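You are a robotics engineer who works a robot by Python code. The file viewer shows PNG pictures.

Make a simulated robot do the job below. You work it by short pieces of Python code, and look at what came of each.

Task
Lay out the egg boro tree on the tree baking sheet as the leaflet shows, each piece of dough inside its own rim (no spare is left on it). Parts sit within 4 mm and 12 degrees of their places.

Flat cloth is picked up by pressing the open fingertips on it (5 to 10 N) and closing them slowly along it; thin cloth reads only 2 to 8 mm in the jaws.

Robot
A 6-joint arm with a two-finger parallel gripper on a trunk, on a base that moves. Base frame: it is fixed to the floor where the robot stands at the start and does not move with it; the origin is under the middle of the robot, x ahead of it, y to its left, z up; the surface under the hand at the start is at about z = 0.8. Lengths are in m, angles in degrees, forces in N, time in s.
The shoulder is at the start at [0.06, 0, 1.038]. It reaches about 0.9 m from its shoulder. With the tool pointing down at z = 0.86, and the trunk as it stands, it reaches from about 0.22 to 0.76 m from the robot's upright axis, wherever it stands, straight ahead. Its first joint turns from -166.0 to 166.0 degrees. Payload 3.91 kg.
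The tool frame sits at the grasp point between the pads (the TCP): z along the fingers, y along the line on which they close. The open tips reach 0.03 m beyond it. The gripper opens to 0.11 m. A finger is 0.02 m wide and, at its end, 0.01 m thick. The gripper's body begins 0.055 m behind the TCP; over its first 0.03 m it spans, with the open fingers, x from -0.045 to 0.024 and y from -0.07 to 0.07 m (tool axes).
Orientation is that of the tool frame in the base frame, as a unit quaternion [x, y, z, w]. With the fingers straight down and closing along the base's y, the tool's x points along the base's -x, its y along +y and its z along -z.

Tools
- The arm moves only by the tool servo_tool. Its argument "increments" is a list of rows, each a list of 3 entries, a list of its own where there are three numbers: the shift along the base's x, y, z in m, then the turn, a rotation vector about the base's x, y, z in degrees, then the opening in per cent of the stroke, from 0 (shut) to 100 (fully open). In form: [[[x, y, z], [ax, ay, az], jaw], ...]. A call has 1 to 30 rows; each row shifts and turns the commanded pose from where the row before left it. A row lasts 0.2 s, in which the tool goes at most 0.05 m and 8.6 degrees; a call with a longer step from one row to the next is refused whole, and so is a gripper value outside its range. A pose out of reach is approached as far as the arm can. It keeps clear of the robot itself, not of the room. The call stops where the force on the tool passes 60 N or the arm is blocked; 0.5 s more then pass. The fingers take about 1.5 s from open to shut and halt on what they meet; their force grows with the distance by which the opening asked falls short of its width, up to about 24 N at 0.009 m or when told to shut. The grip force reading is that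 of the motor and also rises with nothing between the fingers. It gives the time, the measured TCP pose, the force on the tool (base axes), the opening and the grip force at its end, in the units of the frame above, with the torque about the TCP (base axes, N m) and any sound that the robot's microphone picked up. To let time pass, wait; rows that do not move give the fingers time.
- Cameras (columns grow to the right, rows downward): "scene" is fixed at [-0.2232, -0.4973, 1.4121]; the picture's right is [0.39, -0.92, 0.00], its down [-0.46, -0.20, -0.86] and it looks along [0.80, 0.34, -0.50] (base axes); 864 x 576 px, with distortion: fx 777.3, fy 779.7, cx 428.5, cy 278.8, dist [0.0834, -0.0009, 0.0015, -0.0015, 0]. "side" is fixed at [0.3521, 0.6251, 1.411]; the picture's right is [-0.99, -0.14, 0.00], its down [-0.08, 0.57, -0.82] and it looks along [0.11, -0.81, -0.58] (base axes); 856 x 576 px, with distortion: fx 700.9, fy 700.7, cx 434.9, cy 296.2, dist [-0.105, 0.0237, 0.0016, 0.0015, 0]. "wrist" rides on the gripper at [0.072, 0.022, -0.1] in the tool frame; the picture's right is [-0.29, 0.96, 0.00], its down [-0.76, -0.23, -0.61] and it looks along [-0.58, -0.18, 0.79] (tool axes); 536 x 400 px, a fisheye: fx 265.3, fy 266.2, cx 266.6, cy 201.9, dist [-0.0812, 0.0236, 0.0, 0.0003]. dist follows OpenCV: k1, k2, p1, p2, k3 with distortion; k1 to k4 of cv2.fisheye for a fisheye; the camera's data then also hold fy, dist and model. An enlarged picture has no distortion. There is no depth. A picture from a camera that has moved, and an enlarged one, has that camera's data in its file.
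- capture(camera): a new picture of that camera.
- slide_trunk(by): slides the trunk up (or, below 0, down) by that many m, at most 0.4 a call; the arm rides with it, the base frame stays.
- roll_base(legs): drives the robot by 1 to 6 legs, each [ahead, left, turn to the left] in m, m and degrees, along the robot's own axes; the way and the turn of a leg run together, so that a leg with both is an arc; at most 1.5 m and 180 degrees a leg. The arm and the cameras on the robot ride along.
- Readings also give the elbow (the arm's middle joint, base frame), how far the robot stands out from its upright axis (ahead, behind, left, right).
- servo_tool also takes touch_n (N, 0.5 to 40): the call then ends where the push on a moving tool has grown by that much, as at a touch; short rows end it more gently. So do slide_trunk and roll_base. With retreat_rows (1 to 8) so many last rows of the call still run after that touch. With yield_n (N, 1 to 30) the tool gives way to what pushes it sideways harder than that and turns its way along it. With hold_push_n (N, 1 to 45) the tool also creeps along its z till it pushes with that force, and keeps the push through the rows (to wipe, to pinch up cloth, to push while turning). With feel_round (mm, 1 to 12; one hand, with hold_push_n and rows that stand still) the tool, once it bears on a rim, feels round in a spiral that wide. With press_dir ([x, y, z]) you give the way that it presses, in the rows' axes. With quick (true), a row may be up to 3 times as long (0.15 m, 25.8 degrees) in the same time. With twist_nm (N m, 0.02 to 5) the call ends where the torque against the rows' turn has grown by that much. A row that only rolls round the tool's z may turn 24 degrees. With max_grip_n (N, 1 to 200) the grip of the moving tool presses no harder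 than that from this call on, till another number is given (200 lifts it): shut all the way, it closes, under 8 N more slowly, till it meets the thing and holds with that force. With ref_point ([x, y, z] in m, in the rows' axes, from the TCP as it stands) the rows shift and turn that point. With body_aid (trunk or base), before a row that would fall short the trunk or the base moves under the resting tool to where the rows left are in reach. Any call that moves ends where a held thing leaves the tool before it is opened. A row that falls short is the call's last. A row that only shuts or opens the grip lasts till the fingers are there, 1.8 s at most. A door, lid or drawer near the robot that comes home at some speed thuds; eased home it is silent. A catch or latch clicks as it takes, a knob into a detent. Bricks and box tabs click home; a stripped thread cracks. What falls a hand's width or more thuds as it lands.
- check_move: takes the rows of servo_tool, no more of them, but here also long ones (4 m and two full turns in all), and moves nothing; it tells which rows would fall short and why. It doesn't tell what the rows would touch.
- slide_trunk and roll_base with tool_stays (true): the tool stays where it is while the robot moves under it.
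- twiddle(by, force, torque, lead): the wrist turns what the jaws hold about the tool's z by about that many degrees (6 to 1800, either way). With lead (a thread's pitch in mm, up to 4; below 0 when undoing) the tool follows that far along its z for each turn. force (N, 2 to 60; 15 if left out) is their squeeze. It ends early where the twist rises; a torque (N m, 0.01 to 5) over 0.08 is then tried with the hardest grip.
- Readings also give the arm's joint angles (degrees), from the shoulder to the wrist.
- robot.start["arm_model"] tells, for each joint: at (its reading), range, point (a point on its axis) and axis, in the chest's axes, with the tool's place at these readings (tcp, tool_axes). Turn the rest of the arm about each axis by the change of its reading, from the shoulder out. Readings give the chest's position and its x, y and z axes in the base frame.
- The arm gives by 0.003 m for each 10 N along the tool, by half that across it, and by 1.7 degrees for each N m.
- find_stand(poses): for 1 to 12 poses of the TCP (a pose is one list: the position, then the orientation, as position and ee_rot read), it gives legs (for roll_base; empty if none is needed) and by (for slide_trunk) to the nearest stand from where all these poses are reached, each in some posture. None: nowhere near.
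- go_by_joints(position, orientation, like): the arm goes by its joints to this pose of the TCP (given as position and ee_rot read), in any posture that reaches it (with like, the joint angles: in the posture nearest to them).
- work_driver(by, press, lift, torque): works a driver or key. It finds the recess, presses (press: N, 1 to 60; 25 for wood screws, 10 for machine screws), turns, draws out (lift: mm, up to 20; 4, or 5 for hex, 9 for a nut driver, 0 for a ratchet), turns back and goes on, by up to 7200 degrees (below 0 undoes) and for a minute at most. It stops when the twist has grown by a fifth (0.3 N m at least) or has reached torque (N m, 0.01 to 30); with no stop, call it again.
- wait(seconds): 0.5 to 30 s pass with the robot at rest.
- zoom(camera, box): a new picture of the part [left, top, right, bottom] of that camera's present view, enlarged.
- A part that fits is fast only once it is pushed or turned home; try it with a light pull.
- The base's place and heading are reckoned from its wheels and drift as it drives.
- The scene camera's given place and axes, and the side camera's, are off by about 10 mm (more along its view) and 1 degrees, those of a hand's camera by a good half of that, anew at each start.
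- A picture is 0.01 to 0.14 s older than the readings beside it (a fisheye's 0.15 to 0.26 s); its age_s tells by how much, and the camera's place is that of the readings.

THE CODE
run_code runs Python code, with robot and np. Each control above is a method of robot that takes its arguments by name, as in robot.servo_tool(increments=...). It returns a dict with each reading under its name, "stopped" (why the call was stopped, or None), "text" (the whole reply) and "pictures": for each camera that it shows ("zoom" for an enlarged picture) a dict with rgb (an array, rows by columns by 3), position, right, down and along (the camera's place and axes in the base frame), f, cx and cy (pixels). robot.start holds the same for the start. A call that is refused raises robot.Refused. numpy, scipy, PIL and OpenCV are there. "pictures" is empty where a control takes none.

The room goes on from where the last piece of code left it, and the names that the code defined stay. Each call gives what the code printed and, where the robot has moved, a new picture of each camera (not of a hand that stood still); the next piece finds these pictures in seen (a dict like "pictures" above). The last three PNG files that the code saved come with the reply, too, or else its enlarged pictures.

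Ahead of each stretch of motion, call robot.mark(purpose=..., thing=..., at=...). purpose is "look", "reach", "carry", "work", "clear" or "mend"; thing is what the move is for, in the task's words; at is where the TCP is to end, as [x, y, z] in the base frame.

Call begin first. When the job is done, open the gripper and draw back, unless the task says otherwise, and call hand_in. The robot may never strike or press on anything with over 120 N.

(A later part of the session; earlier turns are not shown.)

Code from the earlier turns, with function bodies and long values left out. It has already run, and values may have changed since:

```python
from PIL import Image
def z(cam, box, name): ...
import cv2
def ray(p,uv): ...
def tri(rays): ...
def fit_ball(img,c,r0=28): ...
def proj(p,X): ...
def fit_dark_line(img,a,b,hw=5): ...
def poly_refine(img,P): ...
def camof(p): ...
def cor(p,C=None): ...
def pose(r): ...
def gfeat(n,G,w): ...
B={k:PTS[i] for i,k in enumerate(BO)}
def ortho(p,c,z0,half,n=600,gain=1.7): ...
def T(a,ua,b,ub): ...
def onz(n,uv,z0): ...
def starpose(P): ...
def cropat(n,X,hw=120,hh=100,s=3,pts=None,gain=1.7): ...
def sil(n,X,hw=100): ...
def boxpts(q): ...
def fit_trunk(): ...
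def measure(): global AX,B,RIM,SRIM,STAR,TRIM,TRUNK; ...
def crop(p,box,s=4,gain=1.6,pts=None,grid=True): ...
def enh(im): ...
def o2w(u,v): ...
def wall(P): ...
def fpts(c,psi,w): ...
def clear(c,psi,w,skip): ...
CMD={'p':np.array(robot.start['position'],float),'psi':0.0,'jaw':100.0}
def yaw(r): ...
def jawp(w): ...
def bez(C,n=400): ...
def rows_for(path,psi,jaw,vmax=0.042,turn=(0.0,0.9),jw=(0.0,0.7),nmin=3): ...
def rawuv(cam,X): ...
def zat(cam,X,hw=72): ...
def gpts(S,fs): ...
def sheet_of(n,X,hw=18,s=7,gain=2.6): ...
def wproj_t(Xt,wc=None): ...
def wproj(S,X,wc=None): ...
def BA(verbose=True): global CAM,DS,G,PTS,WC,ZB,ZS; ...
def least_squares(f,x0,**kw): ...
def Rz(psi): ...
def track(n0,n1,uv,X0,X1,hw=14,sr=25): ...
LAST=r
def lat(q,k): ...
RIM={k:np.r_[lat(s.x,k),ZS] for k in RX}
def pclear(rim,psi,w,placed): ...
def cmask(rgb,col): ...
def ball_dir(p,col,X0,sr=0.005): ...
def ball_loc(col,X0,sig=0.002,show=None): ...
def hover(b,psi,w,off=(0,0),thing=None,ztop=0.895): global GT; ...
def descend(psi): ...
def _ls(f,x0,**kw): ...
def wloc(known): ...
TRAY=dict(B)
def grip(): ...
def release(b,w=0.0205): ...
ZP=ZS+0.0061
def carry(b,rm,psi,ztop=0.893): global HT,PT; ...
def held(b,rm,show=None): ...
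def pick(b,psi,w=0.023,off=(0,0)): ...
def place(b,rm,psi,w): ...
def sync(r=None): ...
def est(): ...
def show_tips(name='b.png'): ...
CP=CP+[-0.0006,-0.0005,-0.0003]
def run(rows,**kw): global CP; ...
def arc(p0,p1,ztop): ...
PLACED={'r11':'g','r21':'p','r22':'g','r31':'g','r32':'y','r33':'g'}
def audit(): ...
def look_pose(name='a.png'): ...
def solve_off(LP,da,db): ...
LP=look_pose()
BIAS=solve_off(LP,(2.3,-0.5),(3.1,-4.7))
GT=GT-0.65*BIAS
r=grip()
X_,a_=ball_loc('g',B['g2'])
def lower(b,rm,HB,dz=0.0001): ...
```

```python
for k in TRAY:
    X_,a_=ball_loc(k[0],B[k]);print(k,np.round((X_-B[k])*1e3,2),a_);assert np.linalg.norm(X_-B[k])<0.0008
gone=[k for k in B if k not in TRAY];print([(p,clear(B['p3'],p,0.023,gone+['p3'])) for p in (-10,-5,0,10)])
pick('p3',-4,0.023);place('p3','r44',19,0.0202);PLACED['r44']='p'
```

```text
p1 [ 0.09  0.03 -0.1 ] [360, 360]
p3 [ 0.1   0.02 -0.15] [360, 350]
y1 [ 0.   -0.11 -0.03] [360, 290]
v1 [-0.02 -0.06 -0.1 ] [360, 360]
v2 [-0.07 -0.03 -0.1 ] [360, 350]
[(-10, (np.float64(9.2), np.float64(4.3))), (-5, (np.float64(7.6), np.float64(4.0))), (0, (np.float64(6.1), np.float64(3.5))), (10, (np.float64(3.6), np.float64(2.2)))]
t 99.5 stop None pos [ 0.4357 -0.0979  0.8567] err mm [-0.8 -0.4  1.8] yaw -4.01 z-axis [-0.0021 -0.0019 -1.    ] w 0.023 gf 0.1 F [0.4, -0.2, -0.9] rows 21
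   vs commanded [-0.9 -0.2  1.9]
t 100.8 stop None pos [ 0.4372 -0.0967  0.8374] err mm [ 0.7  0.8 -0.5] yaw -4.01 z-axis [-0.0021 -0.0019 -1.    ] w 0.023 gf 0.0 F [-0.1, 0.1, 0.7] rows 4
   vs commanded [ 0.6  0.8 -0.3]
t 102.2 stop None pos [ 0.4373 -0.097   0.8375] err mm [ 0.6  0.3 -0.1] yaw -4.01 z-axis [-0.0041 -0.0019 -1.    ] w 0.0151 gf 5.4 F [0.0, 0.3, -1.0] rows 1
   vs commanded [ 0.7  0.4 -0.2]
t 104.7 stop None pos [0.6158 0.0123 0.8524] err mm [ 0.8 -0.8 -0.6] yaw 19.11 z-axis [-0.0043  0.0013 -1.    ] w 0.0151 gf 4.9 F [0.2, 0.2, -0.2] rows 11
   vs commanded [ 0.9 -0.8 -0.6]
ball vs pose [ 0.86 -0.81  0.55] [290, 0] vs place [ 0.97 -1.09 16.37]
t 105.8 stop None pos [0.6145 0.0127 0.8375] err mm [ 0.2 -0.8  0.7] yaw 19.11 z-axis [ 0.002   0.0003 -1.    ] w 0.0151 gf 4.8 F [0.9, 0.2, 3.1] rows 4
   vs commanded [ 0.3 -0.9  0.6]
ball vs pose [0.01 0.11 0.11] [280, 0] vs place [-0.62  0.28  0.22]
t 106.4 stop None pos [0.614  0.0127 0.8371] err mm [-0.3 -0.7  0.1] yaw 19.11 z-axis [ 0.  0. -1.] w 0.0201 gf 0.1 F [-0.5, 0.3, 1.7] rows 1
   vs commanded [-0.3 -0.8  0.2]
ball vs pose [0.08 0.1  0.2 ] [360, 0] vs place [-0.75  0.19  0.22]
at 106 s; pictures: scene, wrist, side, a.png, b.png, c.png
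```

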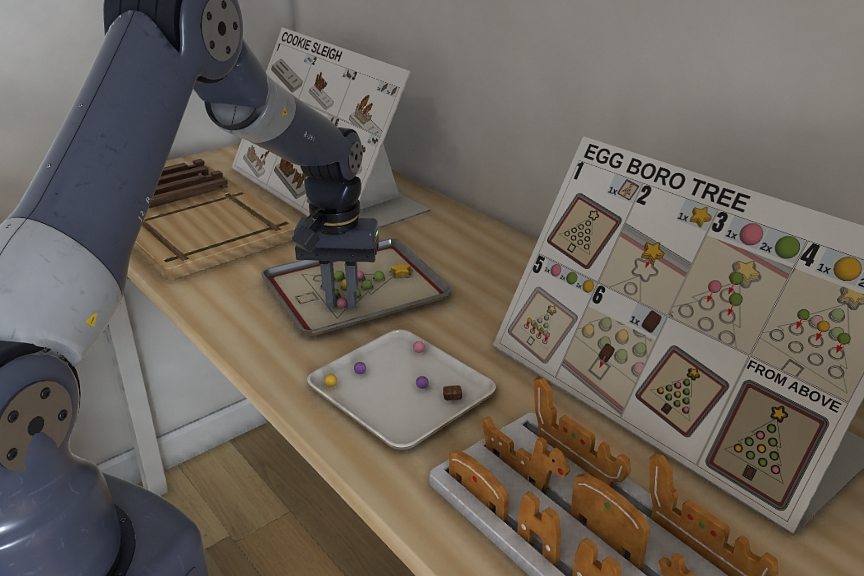

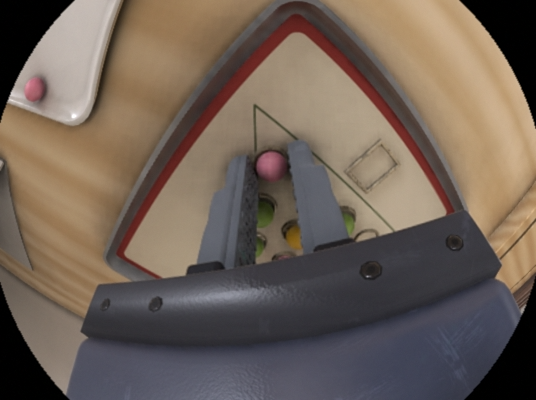

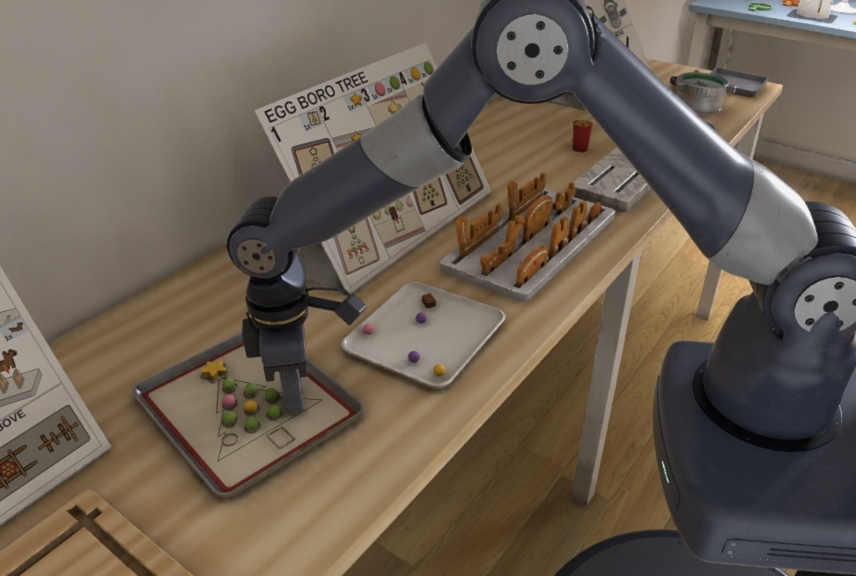

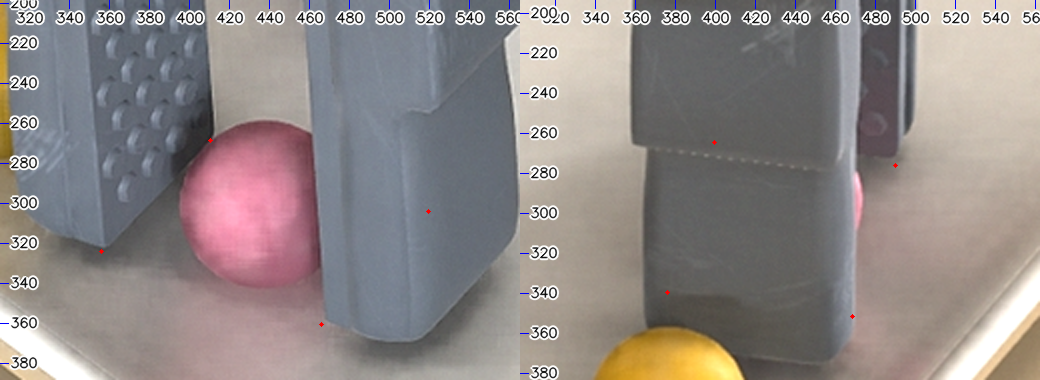

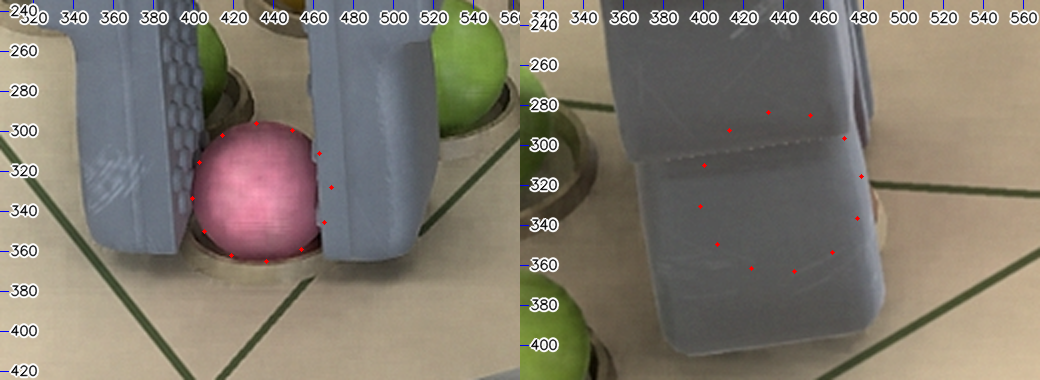

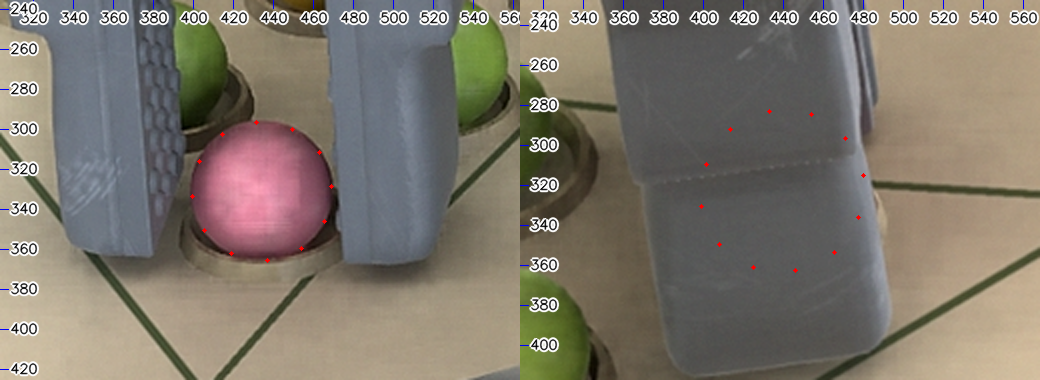

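```python
ZG=0.8383
r=hover('y1',-23,0.0202,(0.0005,-0.0004))
LP=look_pose();audit()
```

```text
t 108.9 stop None pos [ 0.4439 -0.0661  0.8546] err mm [-0.5 -1.3 -0.7] yaw -23.07 z-axis [ 0.0035 -0.0028 -1.    ] w 0.0201 gf 0.1 F [-0.2, 0.2, -0.5] rows 10
   vs commanded [-0.5 -1.4 -0.7]
r11 g [ 0.42  0.   -0.04] [360, 360]
r21 p [ 0.76  0.34 -0.23] [230, 360]
r22 g [-0.53 -0.16  0.03] [350, 360]
r31 g [-0.21 -0.42  0.28] [0, 360]
r32 y [ 0.52  0.7  -0.41] [0, 360]
r33 g [1.42 0.41 0.28] [0, 360]
r42 g [ 0.7  -0.01  0.36] [0, 360]
r43 g [-0.39  0.14 -0.32] [0, 360]
r44 p [-0.08  0.42 -0.46] [0, 350]
at 109 s; pictures: scene, wrist, side, a.png
```

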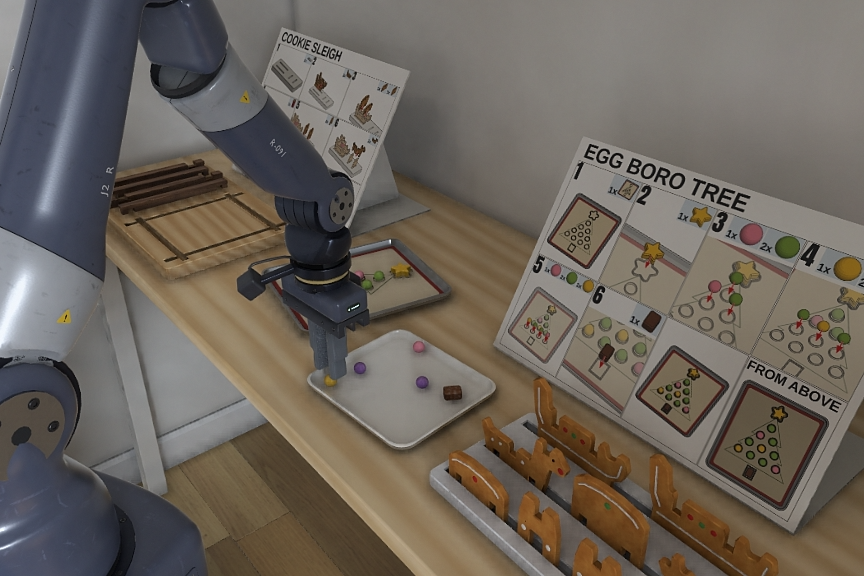

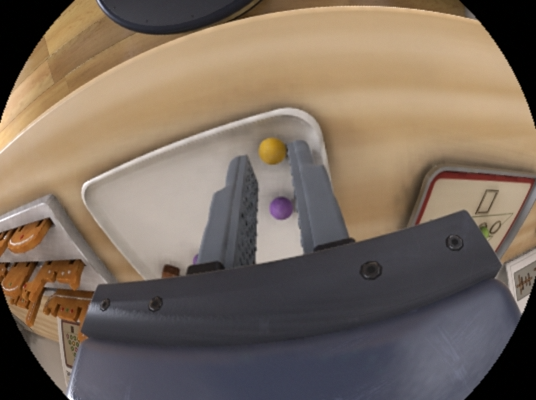

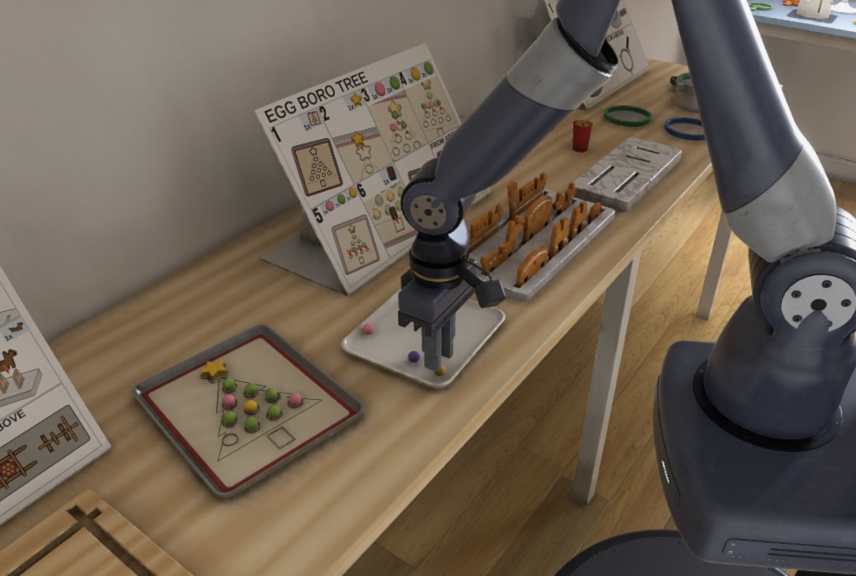

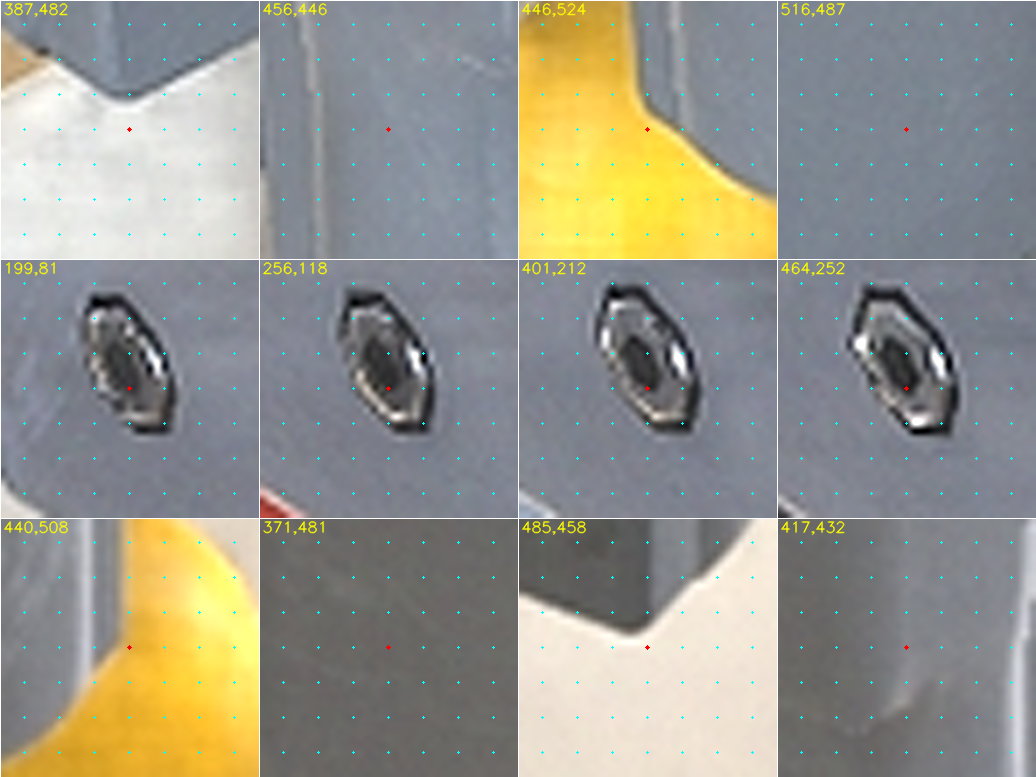

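```python
BIAS=solve_off(LP,(-0.8,-3.4),(-1.0,-1.5))
GT=GT-0.6*BIAS
r=descend(-23);show_tips('a.png');assert not r['stopped']
r=grip();assert 0.0145<r['gripper_width']<0.0165
X_,a_=ball_loc('y',B['y1']);print((X_-B['y1'])*1e3,a_)
place('y1','r41',-39,0.0200);PLACED['r41']='y'
```

```text
true - est [0.21 0.27 0.69] 0.01
t 110.2 stop None pos [ 0.4444 -0.0639  0.838 ] err mm [0.1 1.1 0.1] yaw -23.07 z-axis [ 0.0035 -0.0028 -1.    ] w 0.0201 gf 0.1 F [-0.6, 0.0, -1.3] rows 4
   vs commanded [0.1 1.  0. ]
t 110.7 stop None pos [ 0.4435 -0.0642  0.8385] err mm [-0.8  0.4  0.5] yaw -22.84 z-axis [ 0.0016 -0.0024 -1.    ] w 0.0151 gf 3.3 F [0.1, -0.2, 2.8] rows 1
   vs commanded [-0.8  0.5  0.5]
[ 0.2735 -0.1597 -0.2312] [120, 90]
t 113.9 stop None pos [0.6715 0.0855 0.8531] err mm [-1.9  0.  -0.4] yaw -39.15 z-axis [-0.0007 -0.0019 -1.    ] w 0.0151 gf 3.1 F [0.9, 0.9, -0.6] rows 14
   vs commanded [-2.   0.1 -0.3]
ball vs pose [1.18 0.71 0.  ] [20, 260] vs place [ 0.57  0.62 15.83]
t 115.2 stop None pos [0.6743 0.0852 0.8368] err mm [ 1.8  0.  -0.8] yaw -39.15 z-axis [-0.0007 -0.0019 -1.    ] w 0.0151 gf 2.6 F [0.3, 0.0, -0.5] rows 4
   vs commanded [ 1.5  0.  -0.8]
ball vs pose [1.12 0.51 0.14] [20, 260] vs place [ 0.96  0.14 -0.  ]
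t 115.8 stop None pos [0.6742 0.0853 0.8369] err mm [ 1.1  0.1 -0.5] yaw -39.15 z-axis [-0.0007 -0.0019 -1.    ] w 0.02 gf 0.0 F [0.9, -0.2, 0.2] rows 1
   vs commanded [ 1.3  0.1 -0.6]
ball vs pose [ 1.05  0.18 -0.09] [60, 320] vs place [ 0.98 -0.16 -0.27]
at 116 s; pictures: scene, wrist, side, a.png, b.png, c.png
```

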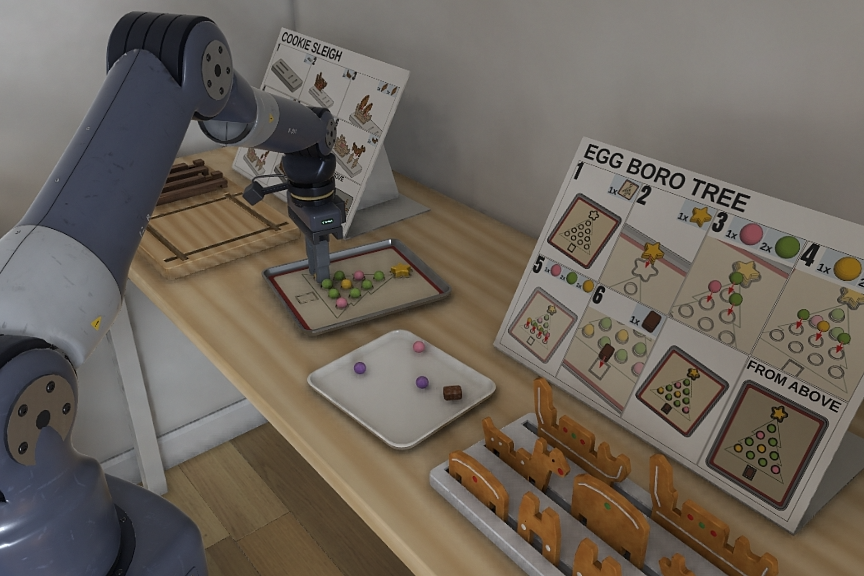

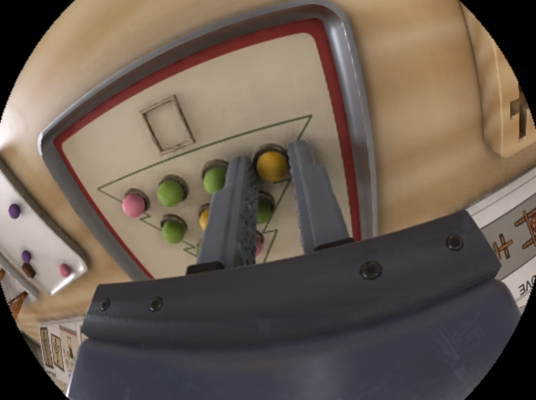

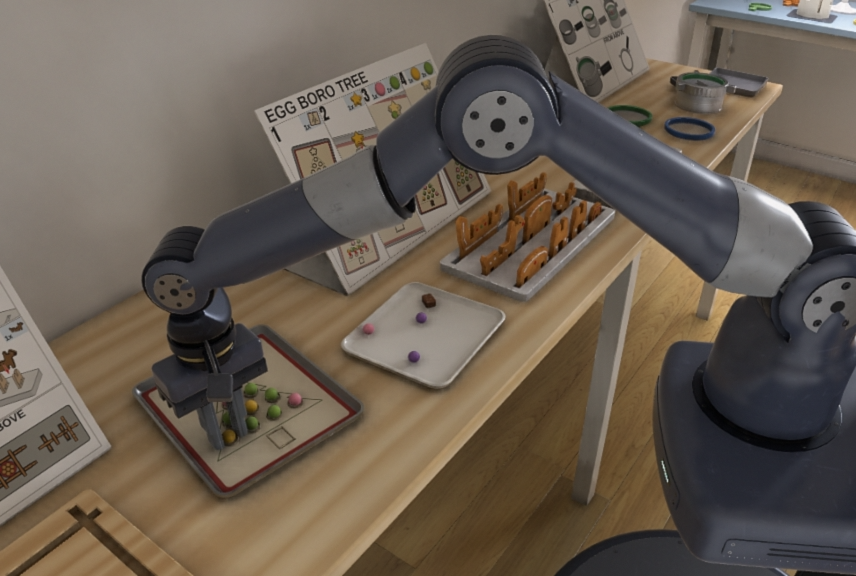

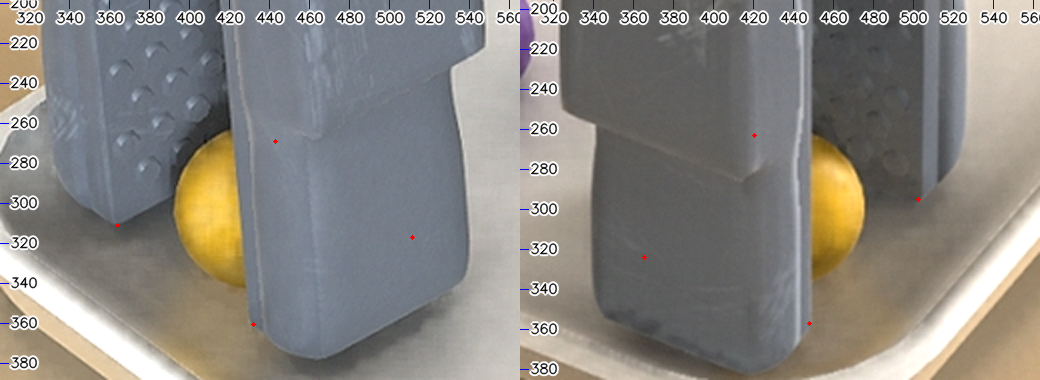

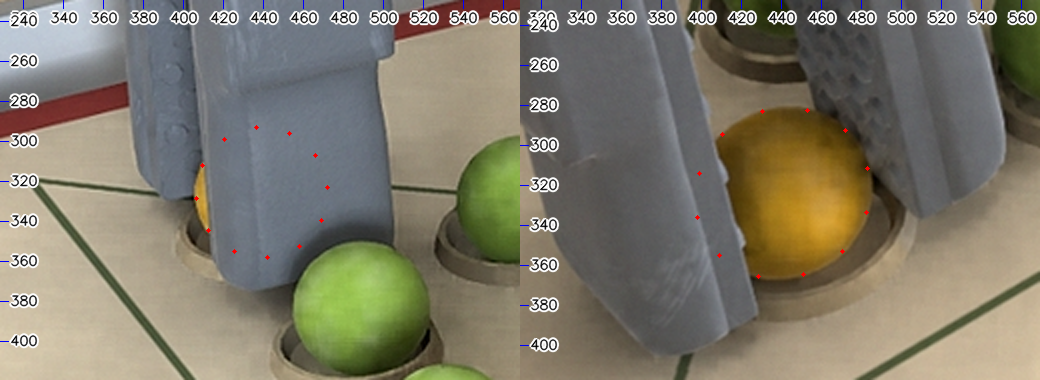

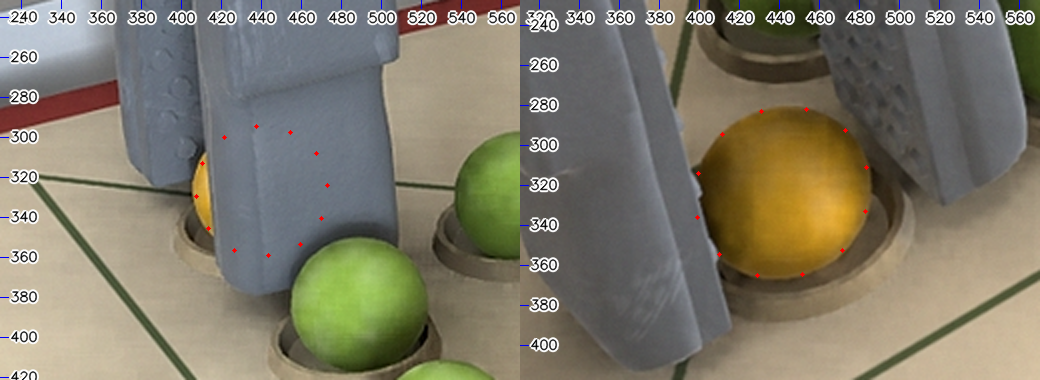

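```python
tops=[T('sc_r',(432,165),'si_r',(530,188)),T('sc_r',(250,298),'si_r',(617,342))];print(tops)
for X_,e in tops:
    t=(X_-np.r_[TRUNK[:2],0.839])@Rz(TRUNK[3]);print('in tool',t);assert t[2]>-0.048 or t[0]<-0.06
for k in TRAY:
    X_,a_=ball_loc(k[0],B[k]);print(k,np.round((X_-B[k])*1e3,2),a_);assert np.linalg.norm(X_-B[k])<0.0008
B['trunk']=TRUNK[:3].copy();ZG=0.8392
r=hover('trunk',TRUNK[3],0.023,thing='trunk (brown dough piece)',ztop=0.90)
LP=look_pose()
```

```text
[(array([ 0.4448, -0.3318,  0.8918]), [np.float64(0.00031221136097648884), np.float64(0.0003122113609762593)]), (array([ 0.4053, -0.2851,  0.8521]), [np.float64(9.410333568052983e-05), np.float64(9.410333568068502e-05)])]
in tool [-0.0829 -0.0881 -0.0528]
in tool [-0.0226 -0.0989 -0.0131]
p1 [ 0.09  0.04 -0.1 ] [360, 360]
v1 [-0.03 -0.06 -0.1 ] [360, 350]
v2 [-0.05 -0.02 -0.11] [360, 350]
t 119.8 stop None pos [ 0.4794 -0.2157  0.8579] err mm [-0.3  0.3  1.7] yaw -59.84 z-axis [-0.0017  0.001  -1.    ] w 0.0233 gf 0.1 F [0.3, 0.5, -0.1] rows 16
   vs commanded [-0.1  0.4  1.6]
at 120 s; pictures: scene, wrist, side, a.png
```

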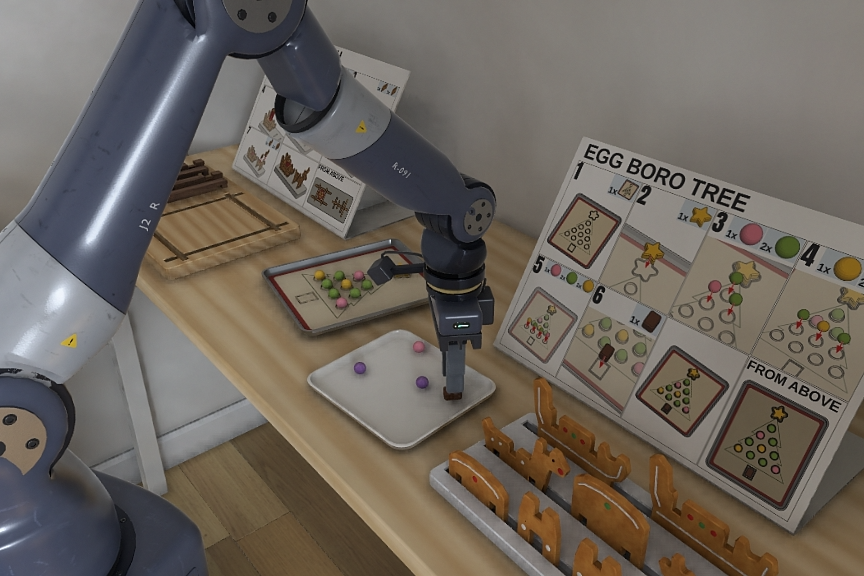

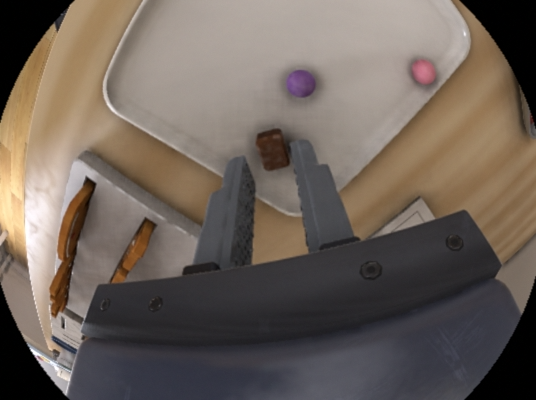

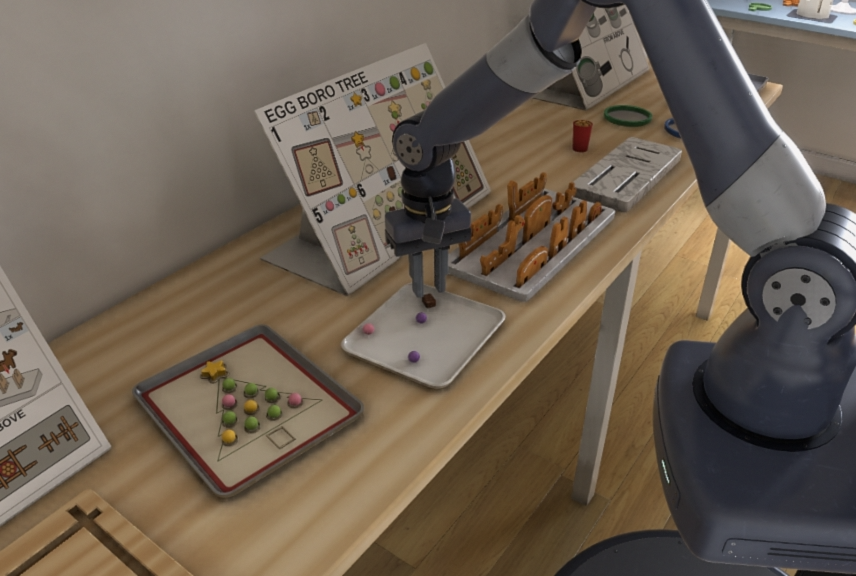

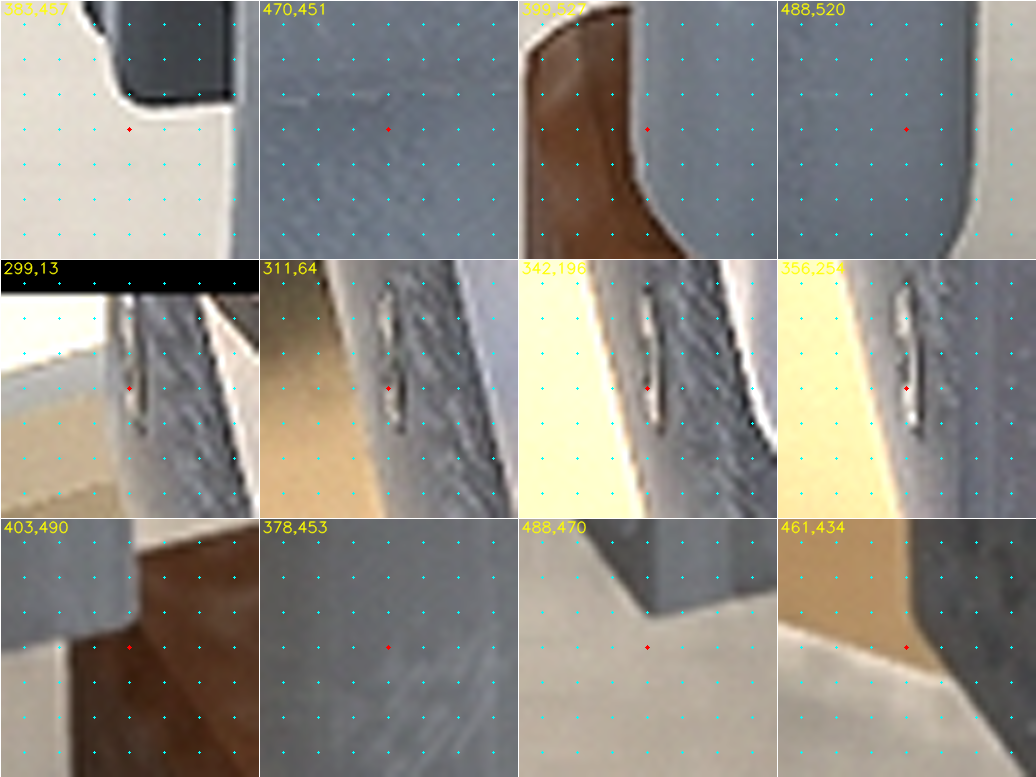

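```python
BIAS=solve_off(LP,(0,-3.7),(1.0,-3.8))
GT=GT-0.6*BIAS
r=descend(TRUNK[3]);assert not r['stopped']
r=grip();assert 0.0142<r['gripper_width']<0.017
S=est();HT=(TRUNK[:3]-S[0])@S[1];print(HT);HT[1]=0;sync()
psi=-38.8
PT=np.r_[TRIM[0][:2],TRUNK[2]-0.0005]-Rz(psi)@HT
robot.mark(purpose='carry',thing='trunk (brown dough piece)',at=[float(x) for x in PT])
r=run(rows_for(arc(CMD['p'],PT+[-0.0004,0,0.010],0.90),psi,0.0,vmax=0.038,turn=(0.1,0.9)))
def show_trunk(q,name):
    pics=[zat(cam,q[:3]+[0,0,0.005],60) for cam in ('scene','side')];ims=[]
    for p in pics:
        P=boxpts(q);uv=proj(cor(p),P).astype(np.float32);h=cv2.convexHull(uv,returnPoints=False).ravel()
        H=P[h];H=np.concatenate([H[::2],(H+np.roll(H,1,0))[np.linalg.norm(H-np.roll(H,1,0),axis=1)>0.004]/2])
        ims.append(cropat(p,q[:3]-[0,0,0.003],120,95,3,pts=H,gain=2))
    Image.fromarray(np.hstack(ims)).save(name);return pics
S=est();q=TRUNK.copy();q[:3]=S[0]+S[1]@HT;q[3]=yaw(LAST);print(q[:4],TRIM)
TP=show_trunk(q,'a.png')
```

```text
true - est [-0.28 -0.1   1.22] 0.0
t 121.2 stop None pos [ 0.4799 -0.2157  0.8393] err mm [0.1 0.3 0.8] yaw -60.26 z-axis [-0.0035  0.002  -1.    ] w 0.0233 gf 0.1 F [-0.9, 0.1, -0.7] rows 4
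   vs commanded [0.1 0.3 1. ]
t 122.2 stop None pos [ 0.4798 -0.2159  0.8397] err mm [-0.   0.1  1.2] yaw -60.26 z-axis [-0.0052  0.003  -1.    ] w 0.0156 gf 5.2 F [-0.5, -0.7, 0.3] rows 1
   vs commanded [-0.   0.1  1.3]
[-0.0001 -0.0001  0.0276]
t 126.3 stop None pos [0.6137 0.0742 0.8486] err mm [0.3 1.  0.2] yaw -38.9 z-axis [ 0.0026  0.0012 -1.    ] w 0.0156 gf 6.1 F [0.9, -0.1, 0.5] rows 16
   vs commanded [0.3 1.  0.4]
[  0.6137   0.0735   0.8208 -38.899 ] (array([0.6139, 0.0731, 0.8064]), np.float64(-39.904391699809416))
at 126 s; pictures: scene, wrist, side, a.png
```

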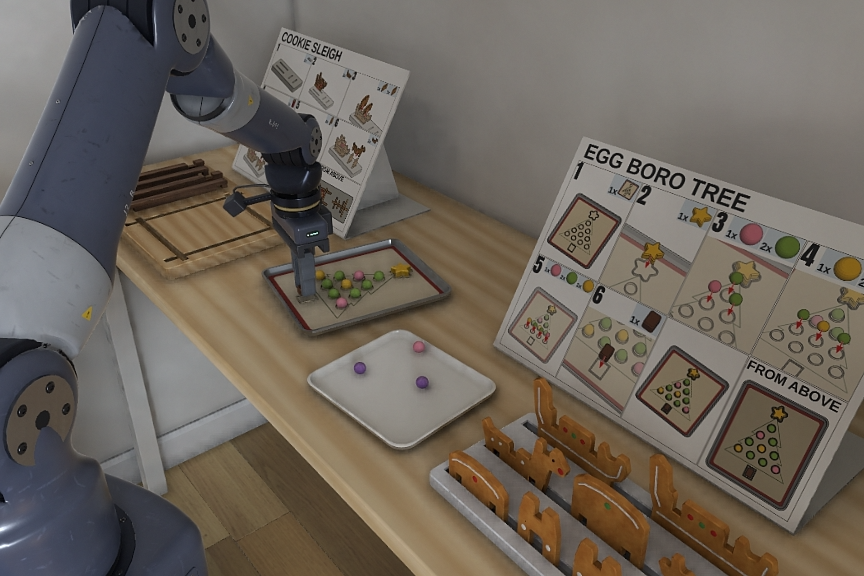

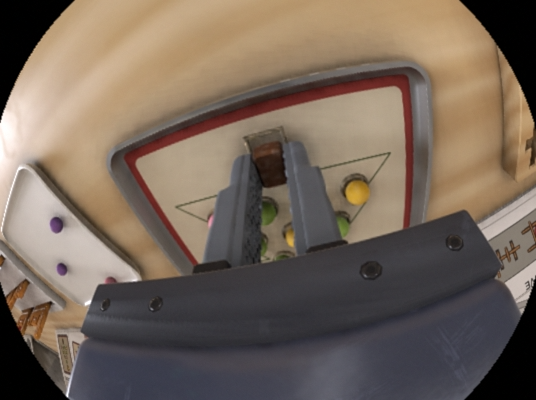

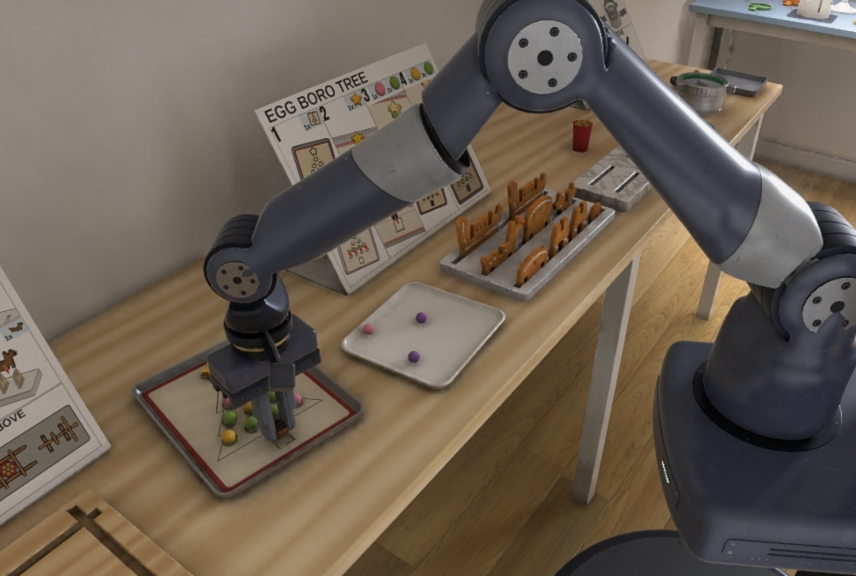

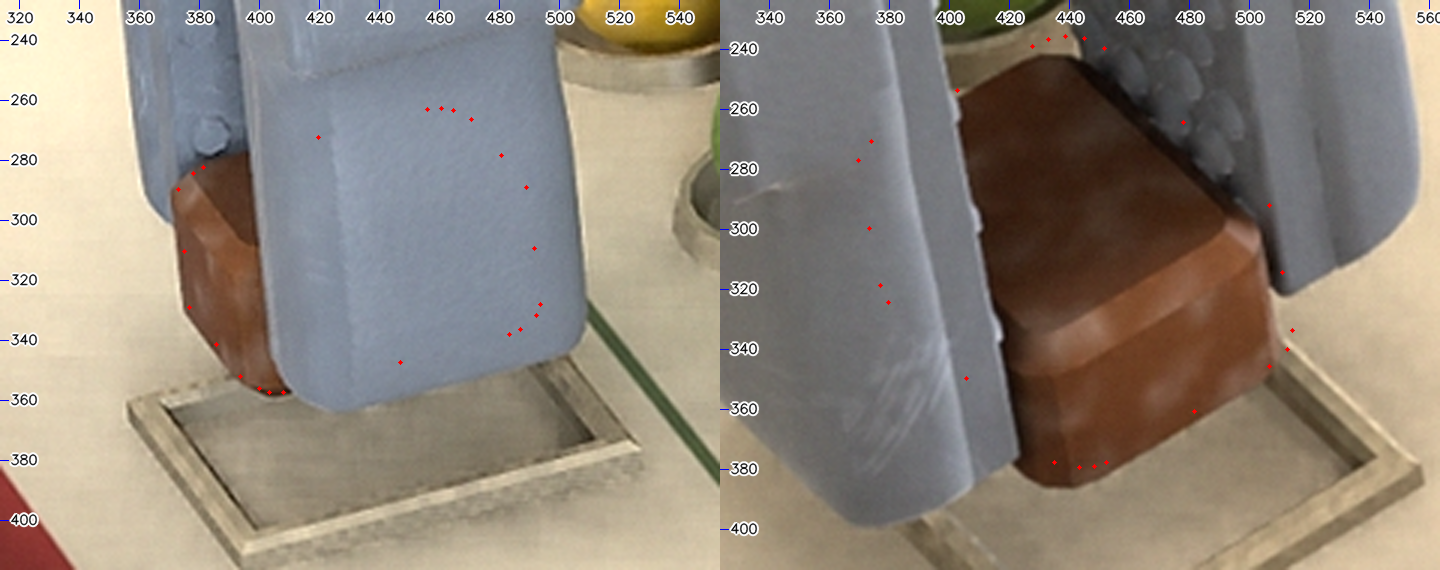

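```python
def off_at(X,pics,da,db):
    a,b=pics;Y,e=tri([ray(cor(a),proj(cor(a),X)[0]+da),ray(cor(b),proj(cor(b),X)[0]+db)]);print('seen',Y,'off',np.round((Y-X)*1e3,2),round(e[0]*1e3,2));return Y
Y=off_at(q[:3],TP,(-2,1),(-5,6.5))
goal=np.r_[TRIM[0][:2],TRUNK[2]-0.0005];d=goal-Y;print(d*1e3)
d[:2]*=0.85
sync();tgt=CMD['p']+d
r=run(rows_for(bez([CMD['p'],tgt+[0,0,0.008],tgt+[0,0,0.005],tgt]),-38.9,0.0,vmax=0.004),touch_n=3)
q[:3]=goal;q[3]=-38.9
TP=show_trunk(q,'a.png')
```

```text
seen [0.6143 0.0744 0.82  ] off [ 0.64  0.9  -0.75] 0.05
[-0.4072 -1.2638 -9.2493]
t 127.5 stop None pos [0.6132 0.0709 0.8387] err mm [ 0.1 -1.5 -0.4] yaw -38.9 z-axis [ 0.0026  0.0012 -1.    ] w 0.0156 gf 5.5 F [0.2, 0.7, -0.3] rows 4
   vs commanded [ 0.1 -1.3 -0.3]
at 128 s; pictures: scene, wrist, side, a.png
```

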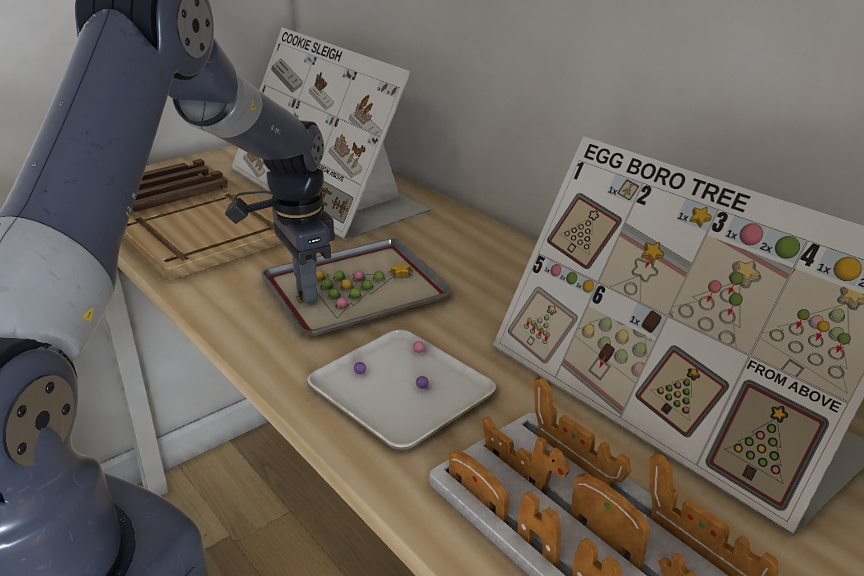

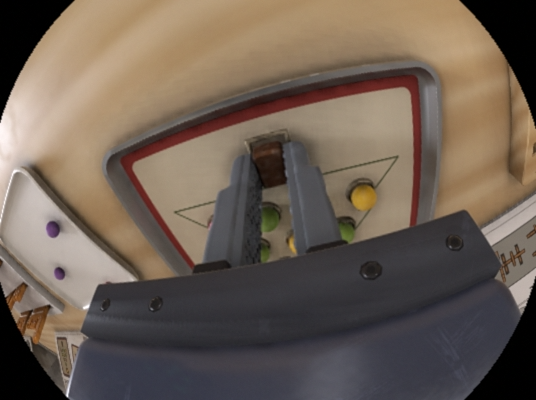

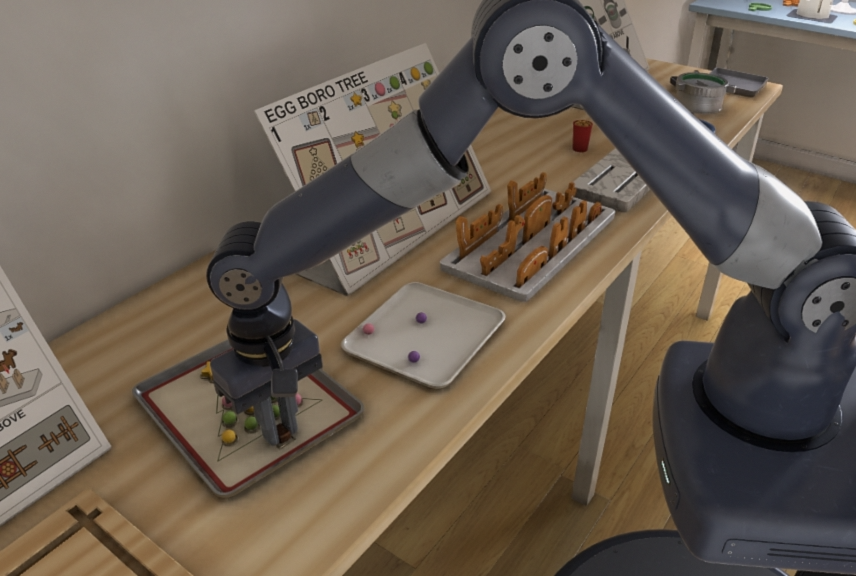

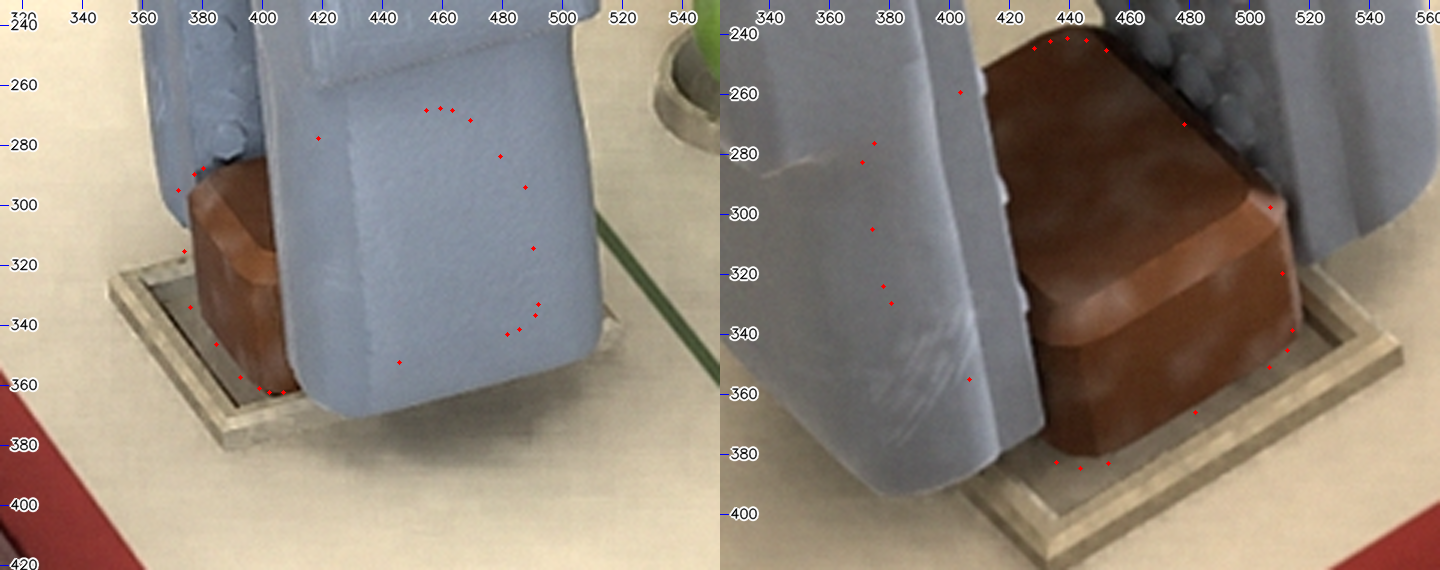

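```python
off_at(q[:3],TP,(3.7,1.2),(3,-4))
sync();robot.mark(purpose='clear',thing='trunk (brown dough piece)',at=[float(x) for x in CMD['p']])
r=run([[[0,0,0],[0,0,0],jawp(0.024)]])
TP=show_trunk(q,'a.png')
```

```text
seen [0.6137 0.0722 0.8108] off [-0.18 -0.98  0.  ] 0.03
t 128.1 stop None pos [0.6133 0.0711 0.839 ] err mm [ 0.2 -0.8  0.1] yaw -38.9 z-axis [ 0.0019 -0.0007 -1.    ] w 0.0235 gf 0.1 F [-0.3, -0.2, 0.0] rows 1
   vs commanded [ 0.2 -1.   0. ]
at 128 s; pictures: scene, wrist, side, a.png
```

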